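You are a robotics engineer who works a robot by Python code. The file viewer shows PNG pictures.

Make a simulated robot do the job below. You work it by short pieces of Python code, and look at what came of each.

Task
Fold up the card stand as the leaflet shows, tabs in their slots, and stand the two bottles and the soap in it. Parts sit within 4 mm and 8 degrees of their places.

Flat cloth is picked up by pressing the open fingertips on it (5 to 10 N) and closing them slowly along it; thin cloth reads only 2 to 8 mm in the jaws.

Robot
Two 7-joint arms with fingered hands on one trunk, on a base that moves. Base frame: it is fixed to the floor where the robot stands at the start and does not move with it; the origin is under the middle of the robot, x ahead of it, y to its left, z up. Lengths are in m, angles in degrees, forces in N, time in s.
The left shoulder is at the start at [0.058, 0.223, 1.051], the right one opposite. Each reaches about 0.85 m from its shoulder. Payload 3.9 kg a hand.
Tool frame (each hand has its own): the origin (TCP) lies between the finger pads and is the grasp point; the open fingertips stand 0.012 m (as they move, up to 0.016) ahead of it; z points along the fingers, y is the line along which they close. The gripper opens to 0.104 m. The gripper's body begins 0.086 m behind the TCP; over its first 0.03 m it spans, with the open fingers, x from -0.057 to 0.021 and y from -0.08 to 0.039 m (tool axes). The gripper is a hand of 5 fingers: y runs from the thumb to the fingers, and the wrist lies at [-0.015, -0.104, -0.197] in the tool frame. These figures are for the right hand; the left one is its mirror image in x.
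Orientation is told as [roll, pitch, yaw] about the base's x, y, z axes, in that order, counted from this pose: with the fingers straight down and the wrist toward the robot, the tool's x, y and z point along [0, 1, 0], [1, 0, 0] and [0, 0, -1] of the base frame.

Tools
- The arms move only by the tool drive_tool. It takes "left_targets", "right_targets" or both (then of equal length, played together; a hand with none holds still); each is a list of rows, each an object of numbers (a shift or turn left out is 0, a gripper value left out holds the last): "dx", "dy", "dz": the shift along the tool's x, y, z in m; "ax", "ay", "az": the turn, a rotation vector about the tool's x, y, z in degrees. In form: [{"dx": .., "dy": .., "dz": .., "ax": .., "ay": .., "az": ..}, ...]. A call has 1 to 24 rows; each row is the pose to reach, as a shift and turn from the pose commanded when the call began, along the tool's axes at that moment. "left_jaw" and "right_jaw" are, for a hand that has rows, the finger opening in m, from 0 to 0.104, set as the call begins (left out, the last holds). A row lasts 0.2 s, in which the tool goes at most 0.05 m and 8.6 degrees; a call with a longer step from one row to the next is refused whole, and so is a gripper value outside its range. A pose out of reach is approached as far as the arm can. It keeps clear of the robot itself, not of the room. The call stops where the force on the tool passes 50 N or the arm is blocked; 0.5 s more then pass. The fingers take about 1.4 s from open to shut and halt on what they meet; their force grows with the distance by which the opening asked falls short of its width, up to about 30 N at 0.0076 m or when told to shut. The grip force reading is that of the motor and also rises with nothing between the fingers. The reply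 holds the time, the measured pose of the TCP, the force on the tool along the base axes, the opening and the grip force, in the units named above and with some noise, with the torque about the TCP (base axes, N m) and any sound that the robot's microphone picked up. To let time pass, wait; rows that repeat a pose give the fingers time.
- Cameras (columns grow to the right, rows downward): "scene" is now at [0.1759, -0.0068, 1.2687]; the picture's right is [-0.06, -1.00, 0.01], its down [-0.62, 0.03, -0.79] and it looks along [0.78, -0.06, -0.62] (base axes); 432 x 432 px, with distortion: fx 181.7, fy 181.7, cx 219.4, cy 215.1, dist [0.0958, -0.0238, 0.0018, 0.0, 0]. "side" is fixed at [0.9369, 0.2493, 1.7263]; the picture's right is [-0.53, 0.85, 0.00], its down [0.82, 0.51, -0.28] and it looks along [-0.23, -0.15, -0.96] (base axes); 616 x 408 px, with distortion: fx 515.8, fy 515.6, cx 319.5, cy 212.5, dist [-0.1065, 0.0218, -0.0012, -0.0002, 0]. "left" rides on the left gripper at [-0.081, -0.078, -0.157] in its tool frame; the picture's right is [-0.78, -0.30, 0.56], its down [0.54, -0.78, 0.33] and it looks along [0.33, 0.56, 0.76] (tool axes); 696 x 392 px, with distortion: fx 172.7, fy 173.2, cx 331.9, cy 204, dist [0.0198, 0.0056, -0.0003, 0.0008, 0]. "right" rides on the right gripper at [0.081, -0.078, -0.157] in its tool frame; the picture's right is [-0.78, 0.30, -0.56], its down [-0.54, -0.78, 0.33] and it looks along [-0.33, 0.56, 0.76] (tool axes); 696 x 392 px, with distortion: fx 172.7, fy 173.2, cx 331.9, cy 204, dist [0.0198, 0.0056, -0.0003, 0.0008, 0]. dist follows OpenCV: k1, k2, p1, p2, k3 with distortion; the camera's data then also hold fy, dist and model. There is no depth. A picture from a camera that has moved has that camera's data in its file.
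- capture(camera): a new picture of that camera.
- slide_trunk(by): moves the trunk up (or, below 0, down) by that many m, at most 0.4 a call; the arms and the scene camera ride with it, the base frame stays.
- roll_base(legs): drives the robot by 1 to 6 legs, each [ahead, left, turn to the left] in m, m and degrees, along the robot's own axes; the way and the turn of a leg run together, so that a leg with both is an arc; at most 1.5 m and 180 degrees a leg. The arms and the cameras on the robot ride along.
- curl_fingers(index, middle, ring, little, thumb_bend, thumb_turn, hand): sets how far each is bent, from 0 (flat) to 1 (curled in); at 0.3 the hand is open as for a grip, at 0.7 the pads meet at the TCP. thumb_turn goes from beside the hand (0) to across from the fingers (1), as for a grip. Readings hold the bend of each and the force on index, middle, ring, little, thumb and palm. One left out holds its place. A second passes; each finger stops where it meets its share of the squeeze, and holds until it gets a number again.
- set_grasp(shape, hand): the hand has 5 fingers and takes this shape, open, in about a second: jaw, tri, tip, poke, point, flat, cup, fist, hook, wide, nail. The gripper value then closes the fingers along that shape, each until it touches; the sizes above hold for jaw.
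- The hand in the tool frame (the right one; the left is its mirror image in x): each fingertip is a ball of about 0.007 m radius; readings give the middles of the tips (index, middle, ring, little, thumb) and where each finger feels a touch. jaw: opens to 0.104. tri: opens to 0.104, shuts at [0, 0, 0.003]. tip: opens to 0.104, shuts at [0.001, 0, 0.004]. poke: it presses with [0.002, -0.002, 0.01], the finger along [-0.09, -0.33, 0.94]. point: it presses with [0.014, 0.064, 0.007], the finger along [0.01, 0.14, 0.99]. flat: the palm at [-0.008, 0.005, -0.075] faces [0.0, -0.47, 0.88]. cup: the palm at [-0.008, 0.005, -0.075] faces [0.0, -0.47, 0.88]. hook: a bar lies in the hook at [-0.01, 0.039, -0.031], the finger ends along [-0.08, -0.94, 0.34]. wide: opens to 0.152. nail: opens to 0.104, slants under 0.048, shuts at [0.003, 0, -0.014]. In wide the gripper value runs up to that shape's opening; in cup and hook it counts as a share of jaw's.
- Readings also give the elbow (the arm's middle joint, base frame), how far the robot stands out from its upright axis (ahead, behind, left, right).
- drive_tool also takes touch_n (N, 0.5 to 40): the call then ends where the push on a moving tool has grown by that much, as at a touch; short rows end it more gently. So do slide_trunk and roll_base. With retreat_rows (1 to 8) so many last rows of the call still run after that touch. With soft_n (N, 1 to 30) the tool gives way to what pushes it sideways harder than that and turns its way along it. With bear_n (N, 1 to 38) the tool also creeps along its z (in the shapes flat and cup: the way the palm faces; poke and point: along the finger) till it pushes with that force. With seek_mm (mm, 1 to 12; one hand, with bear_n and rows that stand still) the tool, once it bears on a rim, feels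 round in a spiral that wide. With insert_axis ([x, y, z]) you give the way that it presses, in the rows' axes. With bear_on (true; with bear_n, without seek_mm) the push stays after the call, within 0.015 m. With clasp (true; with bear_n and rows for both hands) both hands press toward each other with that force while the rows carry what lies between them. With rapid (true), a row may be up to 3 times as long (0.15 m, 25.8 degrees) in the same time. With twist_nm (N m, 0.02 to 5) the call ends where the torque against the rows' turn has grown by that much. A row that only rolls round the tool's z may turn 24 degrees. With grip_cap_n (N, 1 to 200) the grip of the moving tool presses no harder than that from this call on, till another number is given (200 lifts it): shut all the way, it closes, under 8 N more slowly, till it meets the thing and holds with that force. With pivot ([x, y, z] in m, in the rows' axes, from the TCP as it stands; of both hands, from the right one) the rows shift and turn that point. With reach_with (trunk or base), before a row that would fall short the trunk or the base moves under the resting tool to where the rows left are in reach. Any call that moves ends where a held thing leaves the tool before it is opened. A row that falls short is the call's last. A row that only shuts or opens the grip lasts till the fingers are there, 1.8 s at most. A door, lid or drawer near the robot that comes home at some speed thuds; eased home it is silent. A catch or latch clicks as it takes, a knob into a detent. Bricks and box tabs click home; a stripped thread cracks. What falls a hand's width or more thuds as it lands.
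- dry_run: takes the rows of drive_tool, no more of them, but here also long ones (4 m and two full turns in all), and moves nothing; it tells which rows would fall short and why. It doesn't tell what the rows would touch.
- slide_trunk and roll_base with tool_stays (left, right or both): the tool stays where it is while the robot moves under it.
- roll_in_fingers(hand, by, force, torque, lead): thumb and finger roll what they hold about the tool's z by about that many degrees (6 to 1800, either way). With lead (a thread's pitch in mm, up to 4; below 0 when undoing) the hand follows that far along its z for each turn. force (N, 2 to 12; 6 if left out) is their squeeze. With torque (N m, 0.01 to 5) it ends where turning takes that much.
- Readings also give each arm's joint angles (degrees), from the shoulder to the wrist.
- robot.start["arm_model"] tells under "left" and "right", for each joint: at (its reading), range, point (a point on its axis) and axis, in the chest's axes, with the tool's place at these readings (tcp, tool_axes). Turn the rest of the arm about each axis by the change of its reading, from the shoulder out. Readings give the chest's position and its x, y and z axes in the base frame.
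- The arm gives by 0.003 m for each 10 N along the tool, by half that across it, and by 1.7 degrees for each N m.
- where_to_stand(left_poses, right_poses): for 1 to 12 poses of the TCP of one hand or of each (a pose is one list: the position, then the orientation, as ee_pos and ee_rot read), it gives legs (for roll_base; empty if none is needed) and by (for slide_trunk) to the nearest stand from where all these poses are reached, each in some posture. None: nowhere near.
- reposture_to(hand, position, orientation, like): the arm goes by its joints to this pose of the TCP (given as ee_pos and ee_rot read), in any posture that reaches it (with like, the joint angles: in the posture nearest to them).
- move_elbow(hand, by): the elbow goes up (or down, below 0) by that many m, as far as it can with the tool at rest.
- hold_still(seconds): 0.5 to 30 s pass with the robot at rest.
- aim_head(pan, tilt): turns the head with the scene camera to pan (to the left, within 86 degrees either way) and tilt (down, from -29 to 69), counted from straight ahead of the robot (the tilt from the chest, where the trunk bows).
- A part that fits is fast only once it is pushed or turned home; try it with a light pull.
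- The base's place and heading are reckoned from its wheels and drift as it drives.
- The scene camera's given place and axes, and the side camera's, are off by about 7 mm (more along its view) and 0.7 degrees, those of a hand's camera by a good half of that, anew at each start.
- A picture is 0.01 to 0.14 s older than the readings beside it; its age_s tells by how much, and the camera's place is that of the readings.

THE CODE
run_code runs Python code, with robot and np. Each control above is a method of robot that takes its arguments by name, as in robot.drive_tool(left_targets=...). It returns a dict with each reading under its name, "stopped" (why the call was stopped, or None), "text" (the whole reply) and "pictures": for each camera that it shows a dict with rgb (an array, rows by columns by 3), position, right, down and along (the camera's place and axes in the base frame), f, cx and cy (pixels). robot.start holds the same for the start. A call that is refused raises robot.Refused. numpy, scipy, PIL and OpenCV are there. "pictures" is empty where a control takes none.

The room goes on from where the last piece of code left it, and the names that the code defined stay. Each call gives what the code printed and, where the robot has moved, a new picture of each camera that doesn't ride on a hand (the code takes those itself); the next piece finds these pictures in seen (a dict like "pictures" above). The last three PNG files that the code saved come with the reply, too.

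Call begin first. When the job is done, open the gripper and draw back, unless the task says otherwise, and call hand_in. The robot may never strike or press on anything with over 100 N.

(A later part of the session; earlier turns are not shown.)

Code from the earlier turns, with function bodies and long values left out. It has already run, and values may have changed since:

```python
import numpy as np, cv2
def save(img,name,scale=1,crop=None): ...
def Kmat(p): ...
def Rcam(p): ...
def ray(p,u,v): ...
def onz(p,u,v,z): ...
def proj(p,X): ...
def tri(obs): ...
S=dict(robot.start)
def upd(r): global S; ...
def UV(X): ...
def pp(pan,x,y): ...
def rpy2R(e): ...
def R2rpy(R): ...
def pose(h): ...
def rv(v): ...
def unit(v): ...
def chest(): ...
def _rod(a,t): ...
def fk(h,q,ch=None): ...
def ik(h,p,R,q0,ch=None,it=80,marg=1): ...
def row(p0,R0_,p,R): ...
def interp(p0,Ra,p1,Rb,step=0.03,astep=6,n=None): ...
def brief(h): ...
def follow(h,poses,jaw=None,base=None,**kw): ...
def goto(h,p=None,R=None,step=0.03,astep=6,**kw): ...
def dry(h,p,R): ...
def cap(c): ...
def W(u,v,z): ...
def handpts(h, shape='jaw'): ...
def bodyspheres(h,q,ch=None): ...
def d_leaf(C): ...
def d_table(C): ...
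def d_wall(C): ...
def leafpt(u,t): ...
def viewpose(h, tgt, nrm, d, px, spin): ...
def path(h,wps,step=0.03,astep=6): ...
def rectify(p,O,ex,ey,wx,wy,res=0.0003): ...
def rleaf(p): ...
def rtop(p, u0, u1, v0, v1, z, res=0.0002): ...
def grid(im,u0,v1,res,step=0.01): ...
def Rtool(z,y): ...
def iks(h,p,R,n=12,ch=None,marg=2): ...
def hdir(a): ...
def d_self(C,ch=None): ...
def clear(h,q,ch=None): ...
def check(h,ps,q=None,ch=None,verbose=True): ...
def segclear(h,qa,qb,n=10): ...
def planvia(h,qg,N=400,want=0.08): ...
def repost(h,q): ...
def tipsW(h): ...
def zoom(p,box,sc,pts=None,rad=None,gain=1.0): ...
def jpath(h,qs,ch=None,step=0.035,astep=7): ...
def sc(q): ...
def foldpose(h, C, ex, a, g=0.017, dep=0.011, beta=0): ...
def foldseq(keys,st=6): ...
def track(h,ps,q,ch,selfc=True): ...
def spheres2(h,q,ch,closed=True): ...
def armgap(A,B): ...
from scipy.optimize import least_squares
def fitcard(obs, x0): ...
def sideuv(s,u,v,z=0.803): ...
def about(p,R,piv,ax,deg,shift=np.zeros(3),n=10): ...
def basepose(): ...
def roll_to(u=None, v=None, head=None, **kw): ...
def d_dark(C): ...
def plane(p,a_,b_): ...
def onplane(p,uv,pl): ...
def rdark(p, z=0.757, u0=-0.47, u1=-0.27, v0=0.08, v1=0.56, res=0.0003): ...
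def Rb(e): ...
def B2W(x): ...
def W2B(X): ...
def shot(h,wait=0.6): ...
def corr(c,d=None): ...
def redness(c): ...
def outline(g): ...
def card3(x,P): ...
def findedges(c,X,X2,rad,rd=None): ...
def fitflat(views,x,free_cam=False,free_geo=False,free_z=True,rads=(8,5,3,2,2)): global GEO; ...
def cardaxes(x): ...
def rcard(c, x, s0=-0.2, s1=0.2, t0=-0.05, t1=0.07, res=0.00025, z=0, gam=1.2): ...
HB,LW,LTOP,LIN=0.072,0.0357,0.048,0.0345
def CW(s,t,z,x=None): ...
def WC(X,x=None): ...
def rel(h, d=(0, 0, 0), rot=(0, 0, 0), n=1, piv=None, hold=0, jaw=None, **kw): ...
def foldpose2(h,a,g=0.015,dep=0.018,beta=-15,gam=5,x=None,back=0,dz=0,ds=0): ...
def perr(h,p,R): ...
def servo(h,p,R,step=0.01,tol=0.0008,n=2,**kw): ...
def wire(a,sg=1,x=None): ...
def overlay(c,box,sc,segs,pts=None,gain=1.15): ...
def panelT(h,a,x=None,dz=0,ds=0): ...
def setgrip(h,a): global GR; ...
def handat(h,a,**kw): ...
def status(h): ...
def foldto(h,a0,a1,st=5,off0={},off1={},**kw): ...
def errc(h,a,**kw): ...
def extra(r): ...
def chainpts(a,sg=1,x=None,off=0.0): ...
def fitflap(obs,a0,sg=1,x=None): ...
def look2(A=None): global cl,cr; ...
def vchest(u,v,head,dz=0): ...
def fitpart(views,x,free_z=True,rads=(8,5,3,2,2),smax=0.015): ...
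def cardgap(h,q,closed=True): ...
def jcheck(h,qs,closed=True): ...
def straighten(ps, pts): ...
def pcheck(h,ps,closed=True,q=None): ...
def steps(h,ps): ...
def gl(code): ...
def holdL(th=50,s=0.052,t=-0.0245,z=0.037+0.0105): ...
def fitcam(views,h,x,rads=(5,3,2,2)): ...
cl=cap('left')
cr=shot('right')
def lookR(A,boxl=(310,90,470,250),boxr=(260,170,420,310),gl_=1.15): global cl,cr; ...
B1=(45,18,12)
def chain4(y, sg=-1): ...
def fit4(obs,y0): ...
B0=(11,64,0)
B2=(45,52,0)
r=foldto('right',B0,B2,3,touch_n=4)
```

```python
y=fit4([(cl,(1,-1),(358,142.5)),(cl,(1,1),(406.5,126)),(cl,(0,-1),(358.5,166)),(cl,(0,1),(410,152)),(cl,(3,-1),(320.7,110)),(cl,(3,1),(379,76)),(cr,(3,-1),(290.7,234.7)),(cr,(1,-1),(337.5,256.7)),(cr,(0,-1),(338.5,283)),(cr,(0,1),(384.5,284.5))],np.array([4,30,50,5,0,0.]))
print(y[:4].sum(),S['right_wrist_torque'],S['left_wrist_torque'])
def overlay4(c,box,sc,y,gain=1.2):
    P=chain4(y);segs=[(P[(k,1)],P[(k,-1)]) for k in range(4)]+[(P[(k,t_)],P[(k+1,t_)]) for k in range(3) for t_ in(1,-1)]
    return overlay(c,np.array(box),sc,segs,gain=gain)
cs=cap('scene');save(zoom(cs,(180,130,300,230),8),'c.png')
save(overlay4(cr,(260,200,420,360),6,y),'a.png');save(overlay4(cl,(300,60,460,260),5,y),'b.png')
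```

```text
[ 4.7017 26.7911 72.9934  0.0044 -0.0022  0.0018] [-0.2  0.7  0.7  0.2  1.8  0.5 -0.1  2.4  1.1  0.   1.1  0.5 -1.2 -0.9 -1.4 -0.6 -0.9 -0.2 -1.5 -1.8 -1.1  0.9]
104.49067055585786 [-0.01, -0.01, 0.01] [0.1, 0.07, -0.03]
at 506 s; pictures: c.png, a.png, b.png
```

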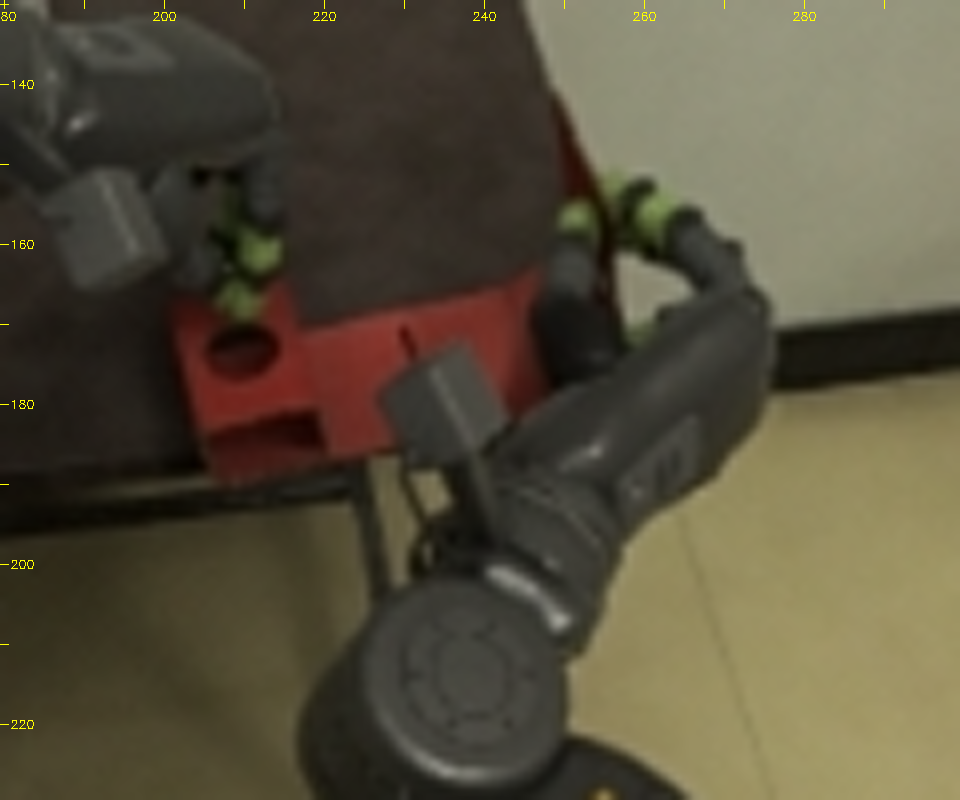

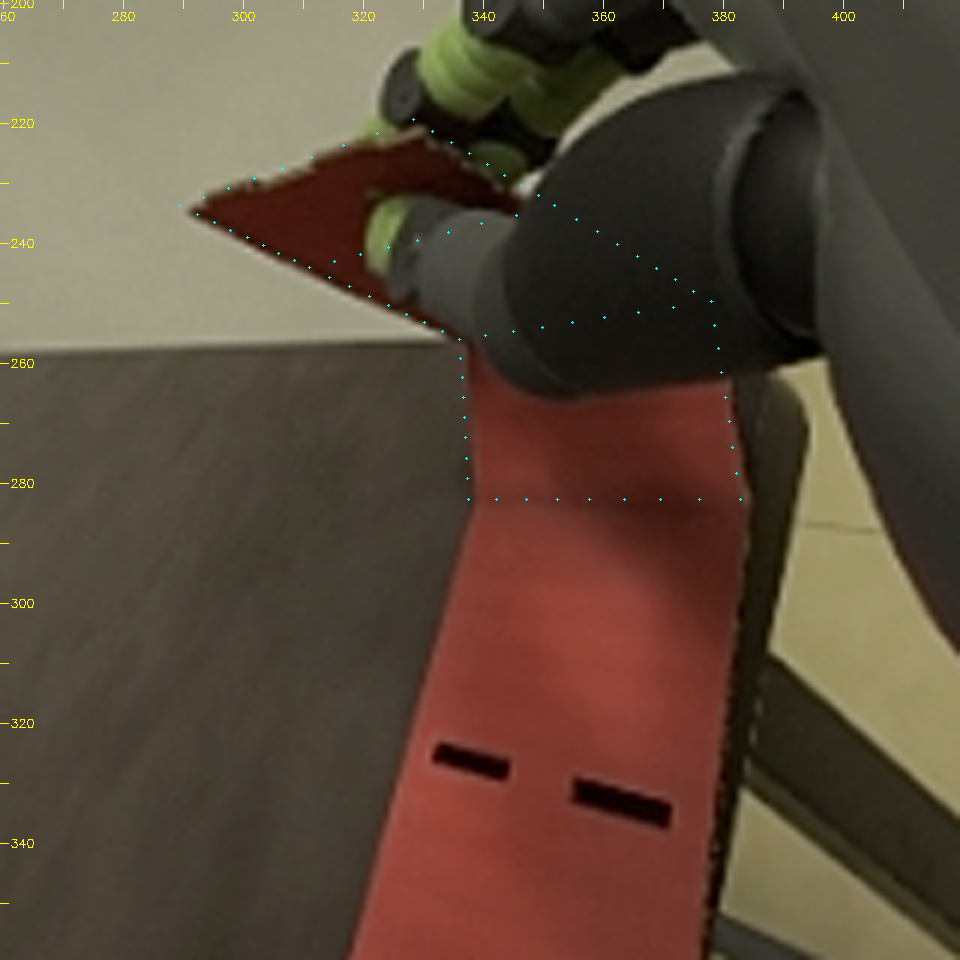

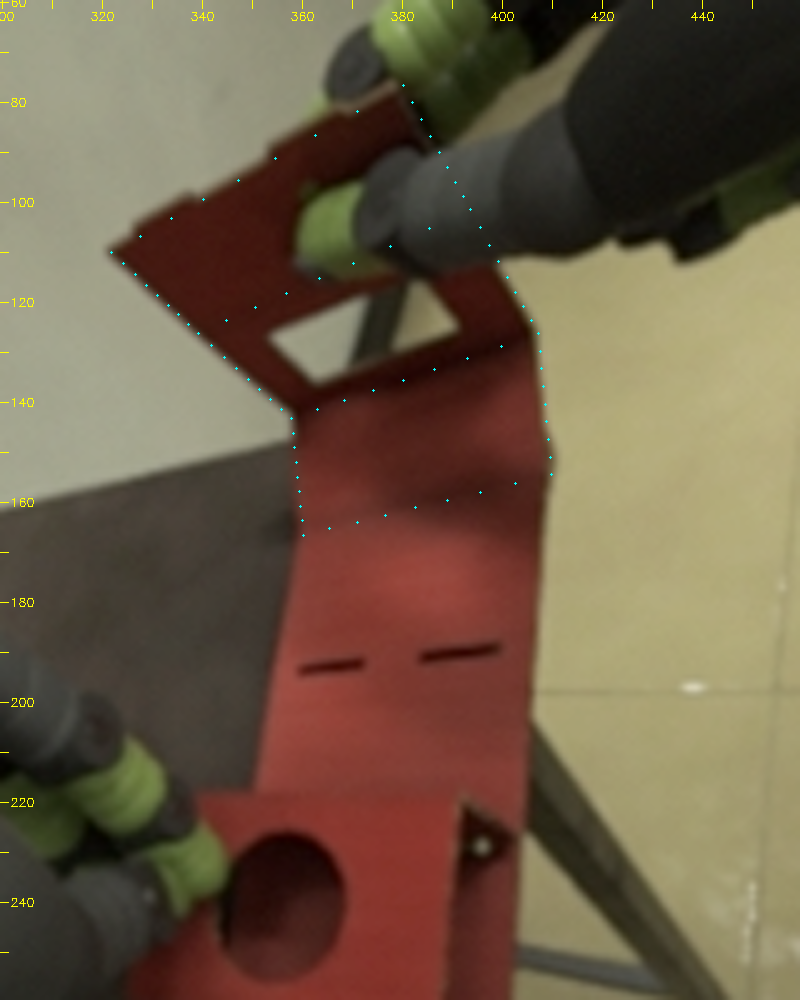

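```python
def setgrip2(h,a,**kw):
    global GR
    o,Rp_=panelT(h,a,**kw);p,R=pose(h);GR=(Rp_.T@(p-o),Rp_.T@R);print('grip',GR[0])
GR_first=GR
B2=(31.5,73,0);off=dict(dz=0.0118,ds=0.0017);setgrip2('right',B2,**off)
GR=(np.array([GR_first[0][0],GR_first[0][1],GR_first[0][2]]),GR[1]);print(errc('right',B2,**off))
B3=(60,62,0);B4=(86,50,0)
r=foldto('right',B2,B3,3,off0=off,touch_n=4);status('right')
if not r['stopped']:r=foldto('right',B3,B4,3,touch_n=4)
lookR(B4,(300,60,500,260),(260,200,420,360))
```

```text
grip [ 0.012  -0.0185 -0.0004]
(array([-0.0023, -0.0001, -0.0028]), np.float64(0.0))
[]
right t 510.0 UV [-0.3631  0.3924  0.8421] rot [83.9, -25.0, 143.1] F [-1.0, 1.6, -1.8] w 0.0002 ff 15.7 [6.3, 8.2, 0.0, 0.0, 13.6, 0.0] q [40.3, 2.1, -64.0, 88.1, -70.4, -81.6, 148.0] elb [0.0534 0.4963 0.7745] stop None
 tips [[0.0095, 0.0039, 0.0029], [-0.0079, 0.0058, 0.0033], [0.0003, -0.0064, 0.0014]] meanF [-0.7  0.2 -2. ] holder [ 1.1 -0.1 14.1] []
[]
right t 512.8 UV [-0.3602  0.3654  0.8411] rot [84.9, -39.2, 142.7] F [-1.2, 2.7, -2.9] w 0.0002 ff 15.4 [6.9, 7.5, 0.1, 0.0, 14.0, 0.0] q [42.4, 1.8, -70.4, 83.0, -77.6, -82.7, 144.2] elb [0.0444 0.5005 0.7795] stop None
 tips [[0.0095, 0.0039, 0.0029], [-0.0081, 0.0054, 0.0028], [0.0008, -0.0073, 0.004]] meanF [-2.5  1.  -2.1] holder [ 1.8  0.  12.4] []
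(array([-0.    ,  0.0005,  0.0026]), np.float64(0.42)) holder tips [array([ 0.0435, -0.0188,  0.042 ]), array([ 0.056 , -0.0344,  0.0415])]
at 513 s; pictures: scene, side, a.png, b.png
```

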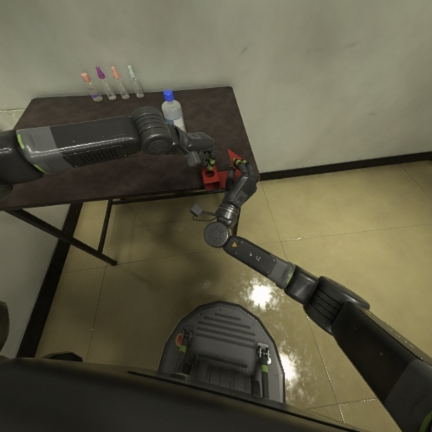

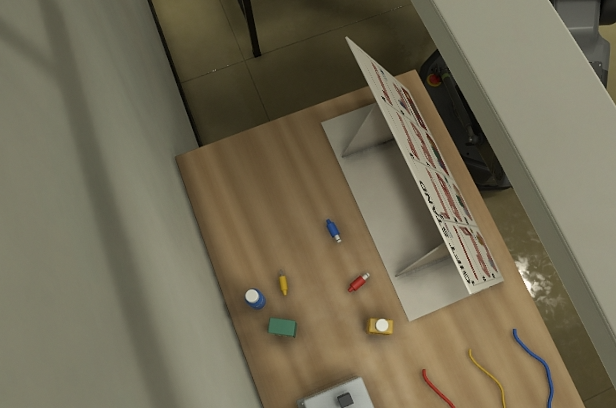

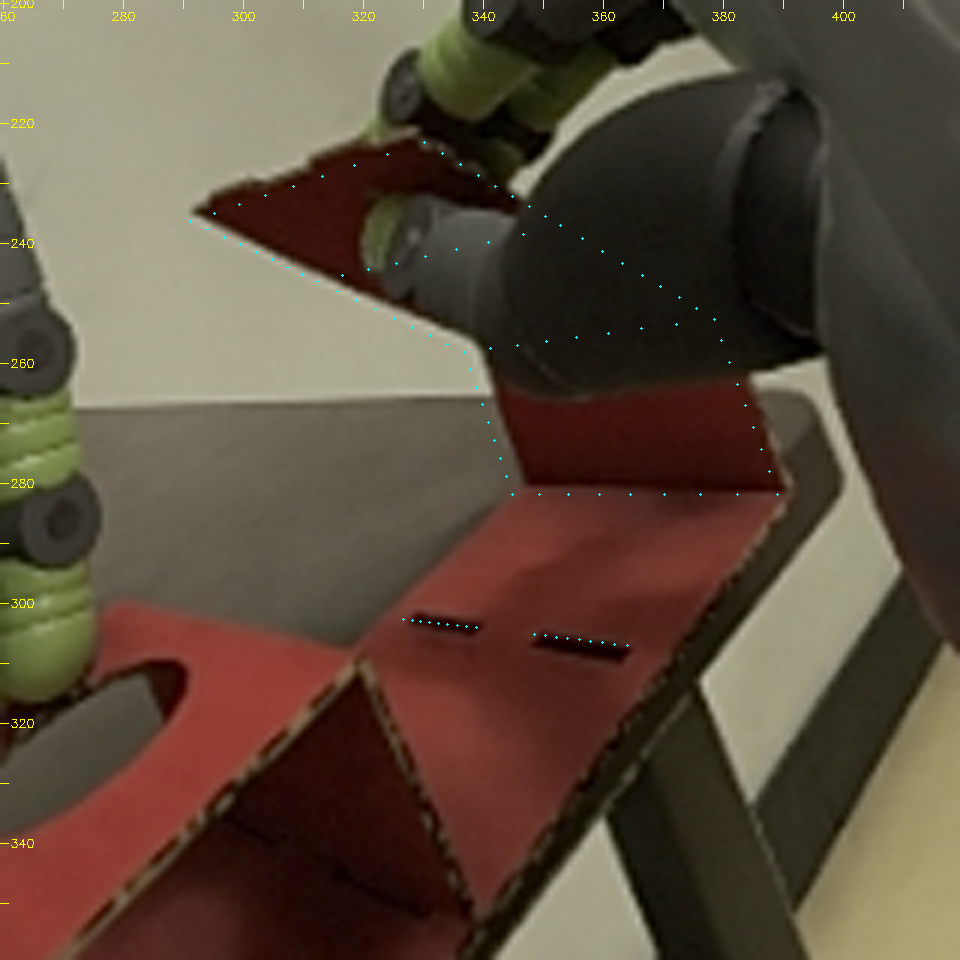

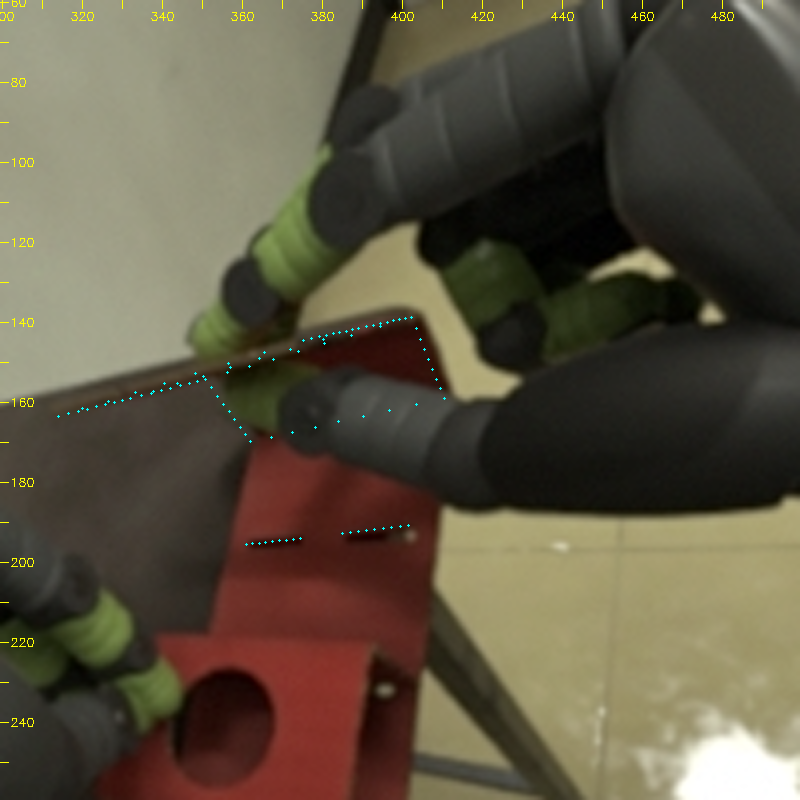

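```python
B5=(77,58,0);B6=(76,60,35)
r=foldto('right',B4,B5,3,touch_n=4);upd(robot.hold_still(seconds=0.6));status('right')
r=foldto('right',B5,B6,3,touch_n=4)
lookR(B6,(300,80,460,240),(260,180,420,340));print(S['right_wrist_torque'])
```

```text
STOP stopped in row 3 (right hand): the force on the tool changed by as much as was asked; the commanded pose now lies on the row's line, as far along as the tool got
["stopped in row 3 (right hand): the force on the tool changed by as much as was asked; the commanded pose now lies on the row's line, as far along as the tool got"]
right t 514.9 UV [-0.3604  0.3689  0.839 ] rot [85.5, -38.5, 142.4] F [-0.7, 0.5, -0.1] w 0.0002 ff 15.9 [6.5, 7.1, 0.0, 0.1, 13.3, 0.1] q [42.2, 2.1, -70.1, 83.1, -77.7, -82.6, 145.2] elb [0.0436 0.5017 0.7798] stop None
 tips [[0.0094, 0.0045, 0.0041], [-0.0083, 0.0059, 0.0028], [0.0008, -0.0073, 0.004]] meanF [-0.7 -0.2 -0.1] holder [ 0.6 -0.6  1.9] []
[]
right t 518.6 UV [-0.3611  0.3673  0.829 ] rot [97.2, -73.2, 132.2] F [0.9, -0.8, -0.2] w 0.0002 ff 15.9 [8.3, 4.9, 0.0, 0.0, 13.6, 0.1] q [47.4, 8.7, -79.7, 75.8, -92.8, -78.5, 135.5] elb [0.0378 0.5442 0.7897] stop None
 tips [[0.0092, 0.0047, 0.0032], [-0.0101, 0.0051, 0.0029], [0.0005, -0.0072, 0.003]] meanF [ 0.9 -0.4 -0.1] holder [-0.9  0.8  1.8] []
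(array([ 0.0007, -0.0002,  0.0001]), np.float64(0.43)) holder tips [array([ 0.0425, -0.0182,  0.0418]), array([ 0.0553, -0.0338,  0.0415])]
[-0.05, -0.04, 0.02]
at 519 s; pictures: scene, side, a.png, b.png
```

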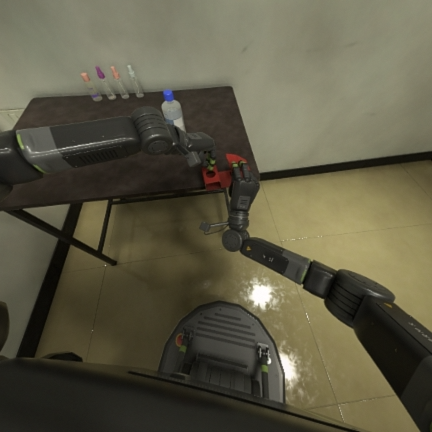

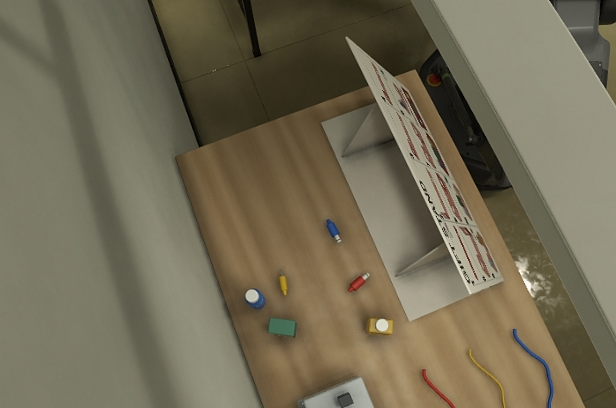

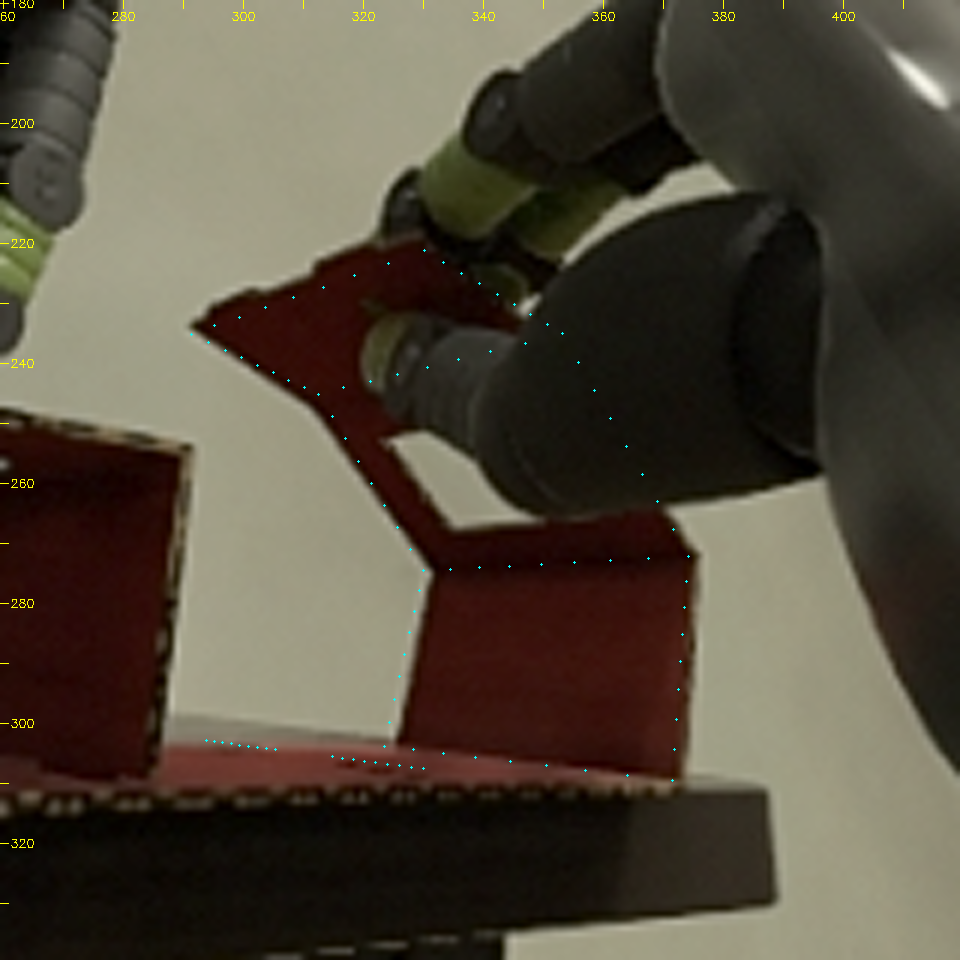

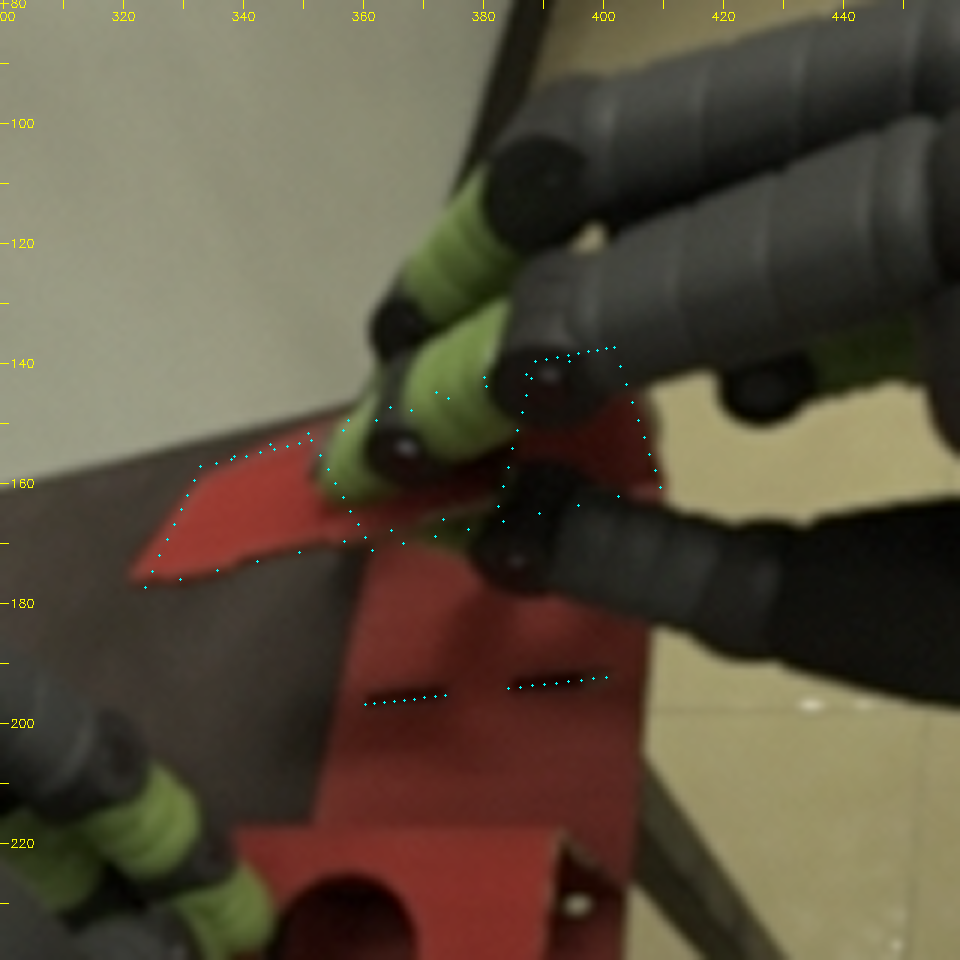

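```python
r=rel('left',(0,0,-0.0025),n=4,hold=3);status('left')
B7=(74,68,68)
r=foldto('right',B6,B7,3,touch_n=5)
lookR(B7,(300,100,460,260),(260,180,420,340));print(S['right_wrist_torque'])
```

```text
left t 522.5 UV [-0.4001  0.2846  0.8053] rot [-0.2, -8.9, -179.9] F [0.3, 1.0, 5.8] w 0.0001 ff 14.5 [0.1, 0.0, 0.1, 0.1, 0.0, 0.1] q [91.2, 48.4, -90.2, 101.8, 62.8, -42.5, 29.0] elb [-0.228  -0.1148  1.0165] stop None
 tips [[-0.01, 0.0023, 0.0033], [0.0096, -0.0005, 0.0034], [0.0007, 0.0015, 0.0014]] meanF [-0.2  1.2  5.4] holder [ 1.1 -0.4  0.6] []
[]
right t 526.2 UV [-0.3601  0.3686  0.8159] rot [-107.9, -65.9, -21.0] F [0.3, -1.0, 0.1] w 0.0002 ff 16.2 [7.7, 5.3, 0.0, 0.0, 12.3, 0.1] q [55.8, 18.3, -90.4, 75.1, -105.5, -68.7, 120.6] elb [0.0316 0.6023 0.8311] stop None
 tips [[0.0084, 0.0045, 0.0033], [-0.0095, 0.0055, 0.0037], [-0.0008, -0.008, 0.0018]] meanF [ 1.  -1.   0.2] holder [-0.9  0.6  5.7] []
(array([-0.0001,  0.0009,  0.001 ]), np.float64(0.55)) holder tips [array([ 0.0408, -0.0185,  0.043 ]), array([ 0.0535, -0.0336,  0.0424])]
[-0.03, 0.02, -0.03]
at 526 s; pictures: scene, side, a.png, b.png
```

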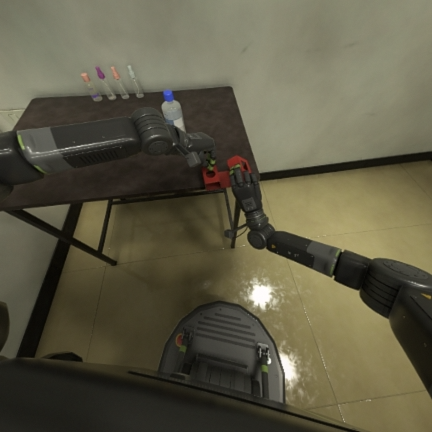

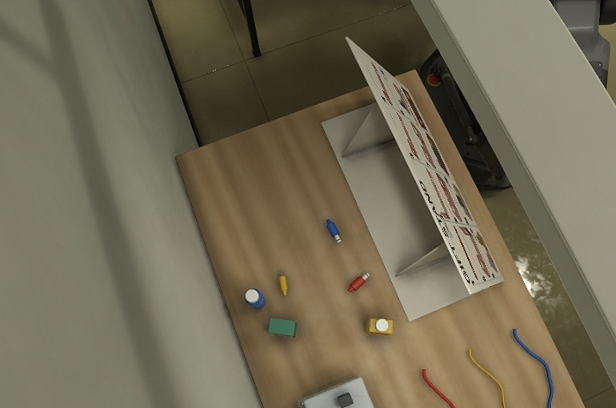

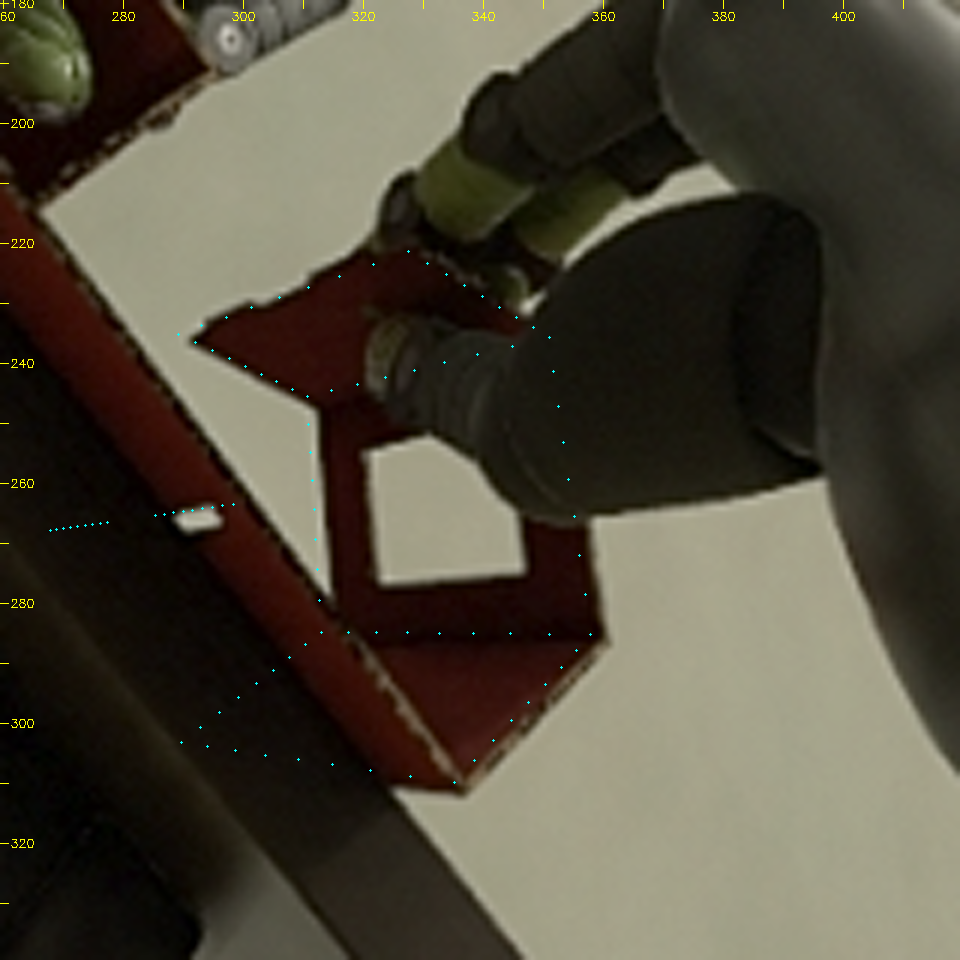

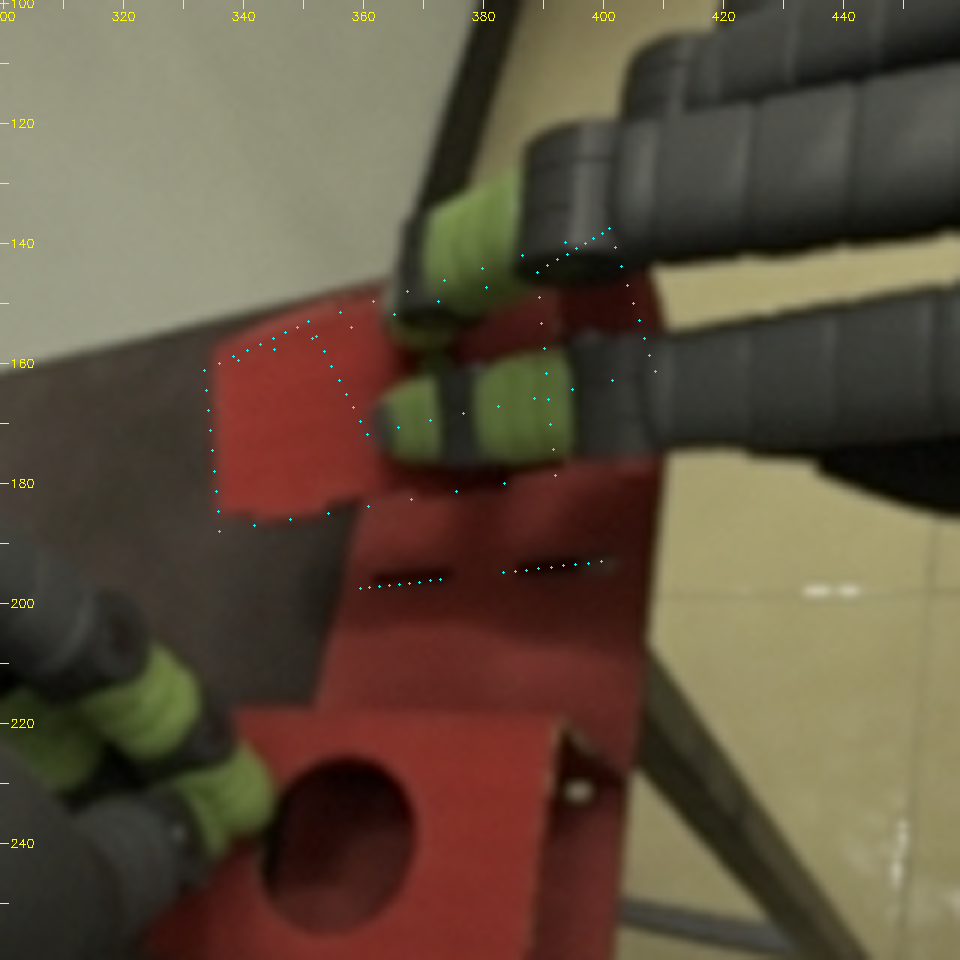

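```python
r=rel('left',(0,0,-0.001),n=2,hold=2)
C1=(66,107,58);C2=(80,80,64);C3=(104,66,68)
sq=foldseq([B7,C1,C2,C3,(84,68,85),(76,72,112),(84,80,90)],8);Q=pcheck('right',[handat('right',a) for a in sq])
r=foldto('right',B7,C1,4,touch_n=6);lookR(C1,(300,100,460,260),(260,180,420,340))
```

```text
right 23 err 0.0002 marg 40.6 clear [ 0.686  0.643  1.02  -0.022  0.17 ] card -0.0 arm 0.04 q [  66.   26.  -99.   80. -115.  -48.  100.]
[]
right t 530.5 UV [-0.3617  0.3671  0.7854] rot [-102.6, -45.4, -25.7] F [1.1, -2.4, 0.4] w 0.0002 ff 16.4 [7.5, 7.0, 0.0, 0.1, 12.4, 0.1] q [59.2, 20.6, -95.7, 72.0, -112.7, -62.9, 113.7] elb [0.0246 0.615  0.8471] stop None
 tips [[0.0094, 0.0033, 0.0037], [-0.0104, 0.0073, 0.0042], [-0.0005, -0.0064, 0.0022]] meanF [ 2.6 -0.9  0.7] holder [-1.3  1.4  5.7] []
(array([ 0.0001, -0.0008, -0.0001]), np.float64(0.25)) holder tips [array([ 0.0408, -0.0181,  0.042 ]), array([ 0.0535, -0.0334,  0.0426])]
at 531 s; pictures: scene, side, a.png, b.png
```

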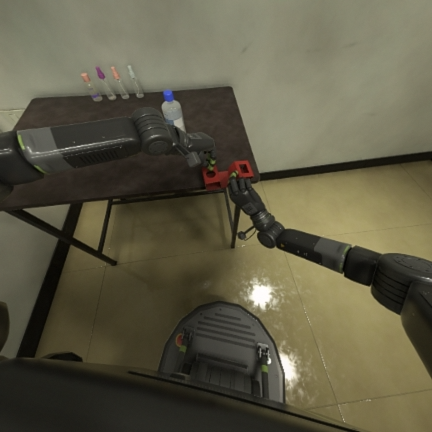

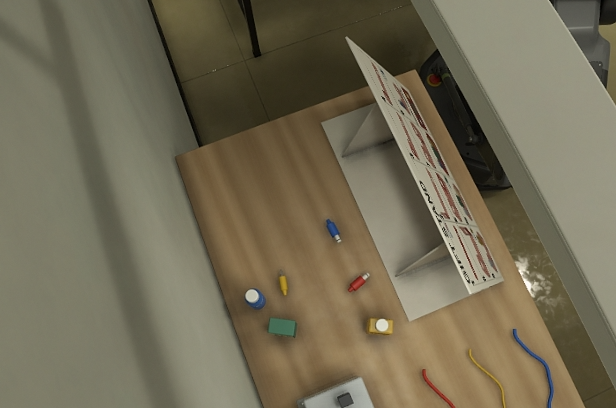

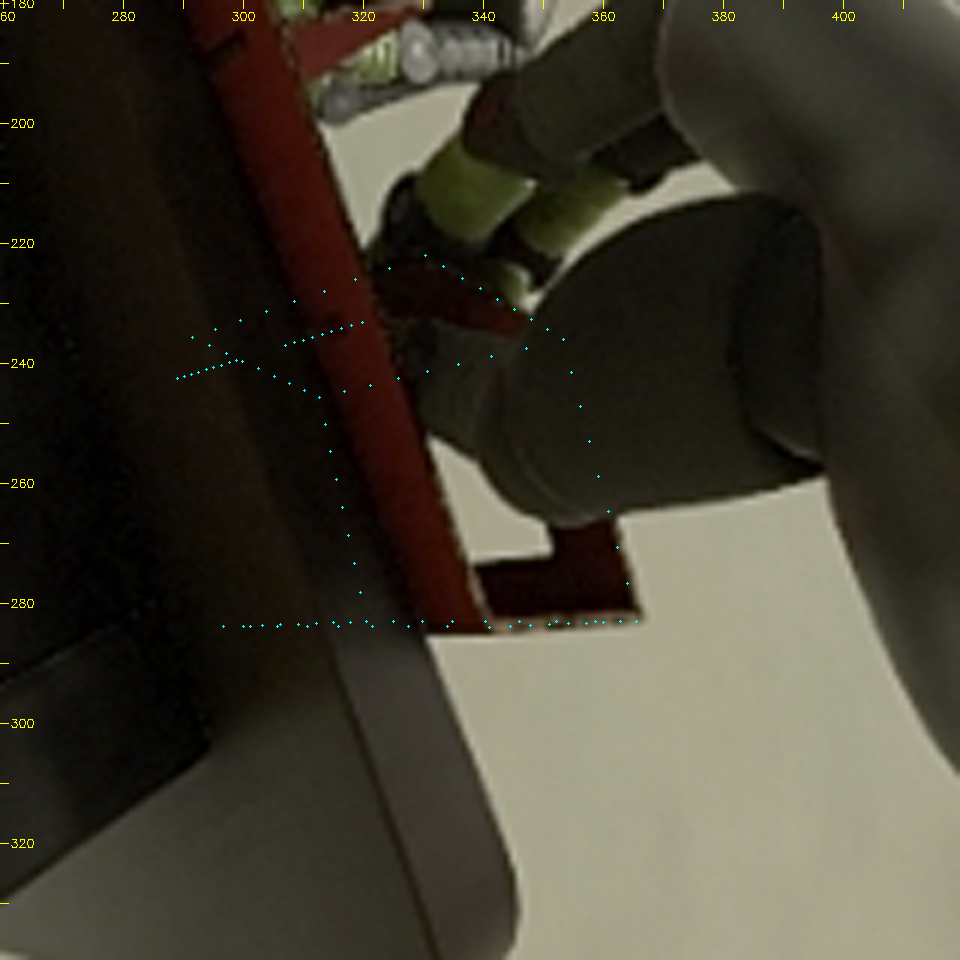

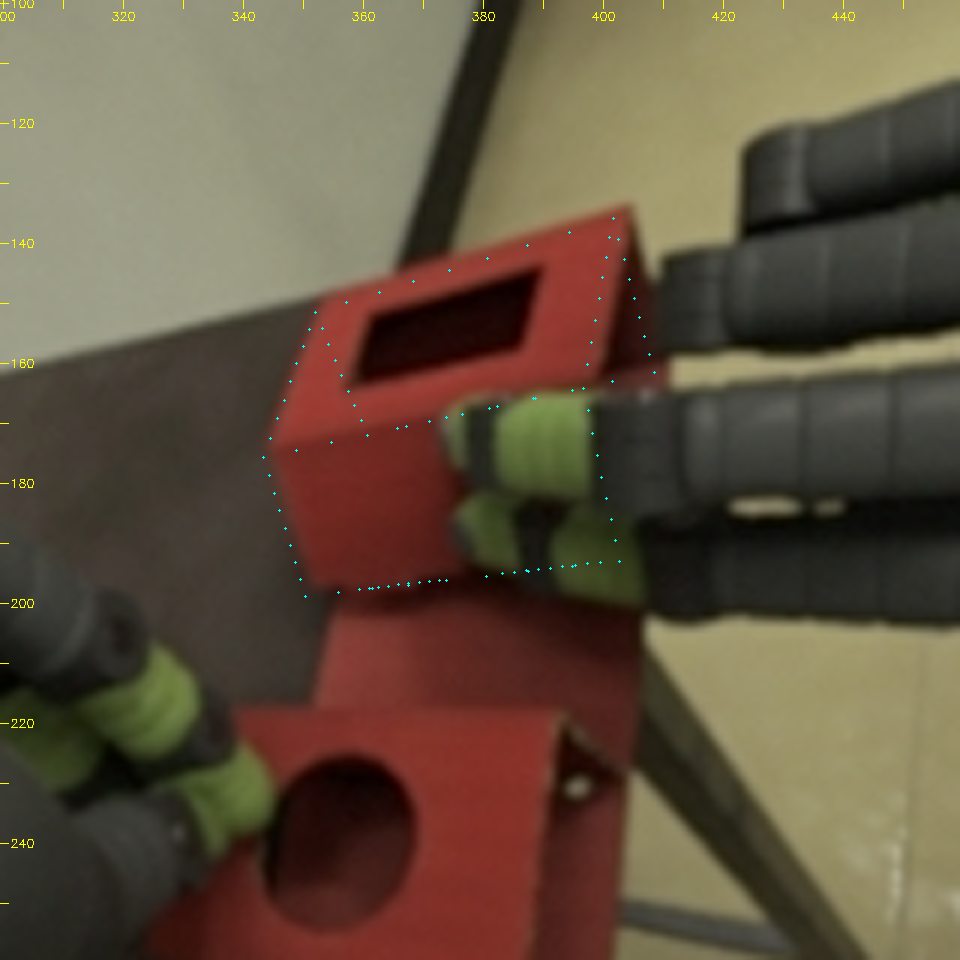

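```python
r=rel('left',(0,0,-0.002),n=3,hold=3);status('left')
C3=(101,68,68)
r=foldto('right',C1,C2,4,touch_n=8);upd(robot.hold_still(seconds=0.5));status('right')
r=foldto('right',C2,C3,3,touch_n=6);lookR(C3,(300,100,460,260),(260,180,420,340))
```

```text
left t 534.1 UV [-0.3996  0.2867  0.8065] rot [-0.2, -9.0, -179.8] F [0.2, 1.5, 10.9] w 0.0001 ff 15.3 [20.8, 0.0, 0.1, 0.0, 0.0, 0.0] q [91.0, 48.4, -90.1, 101.7, 62.5, -42.2, 29.1] elb [-0.2291 -0.1132  1.0132] stop None
 tips [[-0.0088, 0.0022, 0.0028], [0.0096, -0.0005, 0.0034], [0.0007, 0.0015, 0.0014]] meanF [-0.9  1.3  9.2] holder [ 2.  -0.9  0.6] []
[]
right t 536.5 UV [-0.3593  0.3608  0.7998] rot [-104.6, -52.8, -24.1] F [-1.6, 1.1, -1.1] w 0.0002 ff 15.7 [8.1, 5.0, 0.0, 0.0, 14.6, 0.0] q [57.6, 19.3, -93.5, 73.5, -110.3, -65.0, 115.0] elb [0.0287 0.6096 0.838 ] stop None
 tips [[0.0094, 0.0033, 0.0037], [-0.0091, 0.0042, 0.003], [-0.0018, -0.0081, 0.0025]] meanF [-1.4 -0.1 -0.6] holder [0.1 0.8 8.7] []
[]
right t 538.9 UV [-0.3586  0.3484  0.7892] rot [-101.7, -39.8, -26.3] F [-0.2, 1.9, -0.2] w 0.0003 ff 15.8 [8.4, 4.9, 0.0, 0.1, 15.1, 0.0] q [60.1, 20.7, -96.0, 75.1, -112.9, -58.2, 107.8] elb [0.0259 0.6192 0.8462] stop None
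 tips [[0.0094, 0.0033, 0.0037], [-0.0091, 0.0042, 0.003], [-0.0018, -0.0081, 0.0025]] meanF [-1.7  1.3 -0.5] holder [ 0.7 -0.2  8.8] []
(array([-0.0004,  0.001 , -0.0012]), np.float64(0.24)) holder tips [array([ 0.0424, -0.0181,  0.0417]), array([ 0.0536, -0.0343,  0.0412])]
at 539 s; pictures: scene, side, a.png, b.png
```

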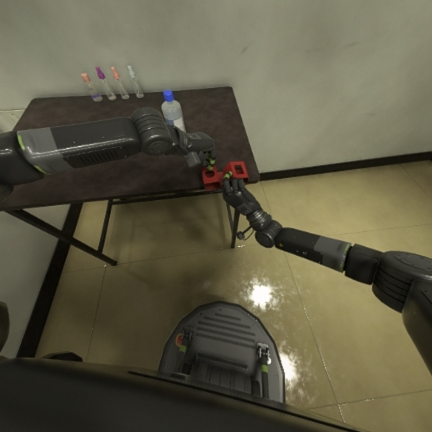

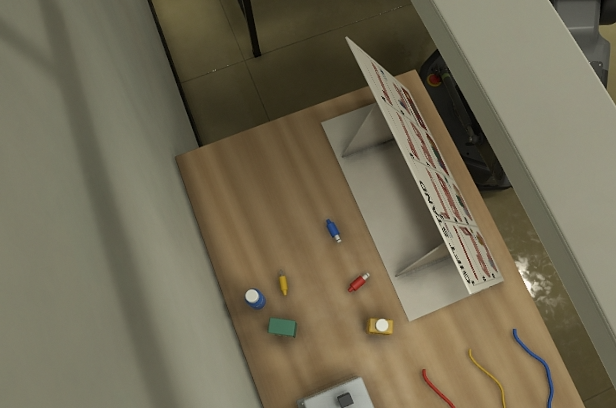

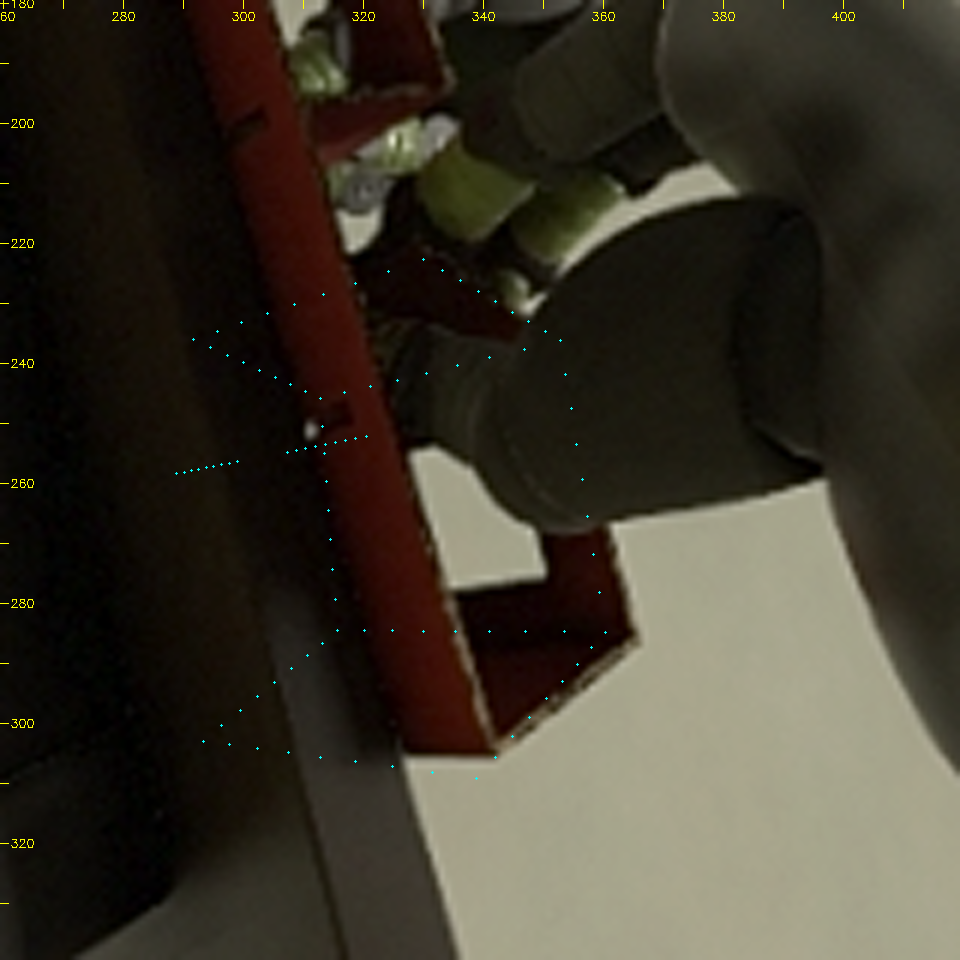

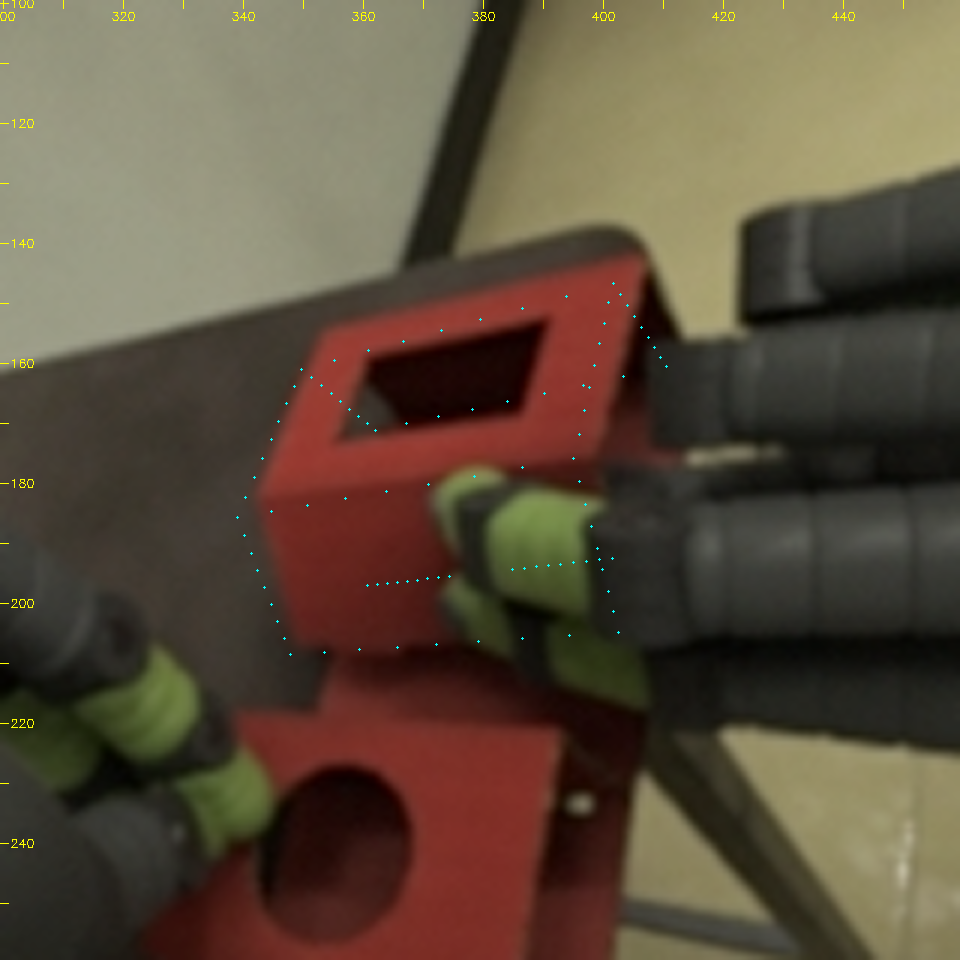

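```python
C4=(90,68,82);C5=(88,68,102);C6=(88,72,78)
r=foldto('right',C3,C4,3,touch_n=6);status('right')
r=foldto('right',C4,C5,3,touch_n=6);lookR(C5,(300,100,460,260),(260,180,420,340))
```

```text
[]
right t 540.4 UV [-0.3617  0.3565  0.7995] rot [-101.2, -36.4, -26.5] F [0.9, -1.0, 0.2] w 0.0005 ff 16.4 [8.5, 5.6, 0.0, 0.0, 13.1, 0.0] q [62.2, 23.2, -96.1, 77.8, -113.0, -55.2, 106.4] elb [0.0265 0.6322 0.8619] stop None
 tips [[0.0094, 0.0033, 0.0037], [-0.0092, 0.0047, 0.0025], [-0.0017, -0.007, 0.002]] meanF [-1.7  1.3 -0.5] holder [ 0.7 -0.2  8.8] []
[]
right t 542.8 UV [-0.3606  0.3657  0.7999] rot [-99.8, -18.8, -26.8] F [1.0, -1.9, -0.7] w 0.0005 ff 15.9 [8.1, 5.6, 0.1, 0.0, 12.8, 0.1] q [68.8, 28.0, -100.5, 82.9, -114.7, -45.3, 97.9] elb [0.0242 0.6578 0.8908] stop None
 tips [[0.0094, 0.0033, 0.0037], [-0.0092, 0.0047, 0.0025], [-0.0017, -0.007, 0.002]] meanF [ 1.  -0.4 -0.2] holder [-0.8  0.3  8.5] []
(array([-0.0013,  0.0001,  0.0002]), np.float64(0.34)) holder tips [array([ 0.0404, -0.0182,  0.0422]), array([ 0.0528, -0.0339,  0.0413])]
at 543 s; pictures: scene, side, a.png, b.png
```

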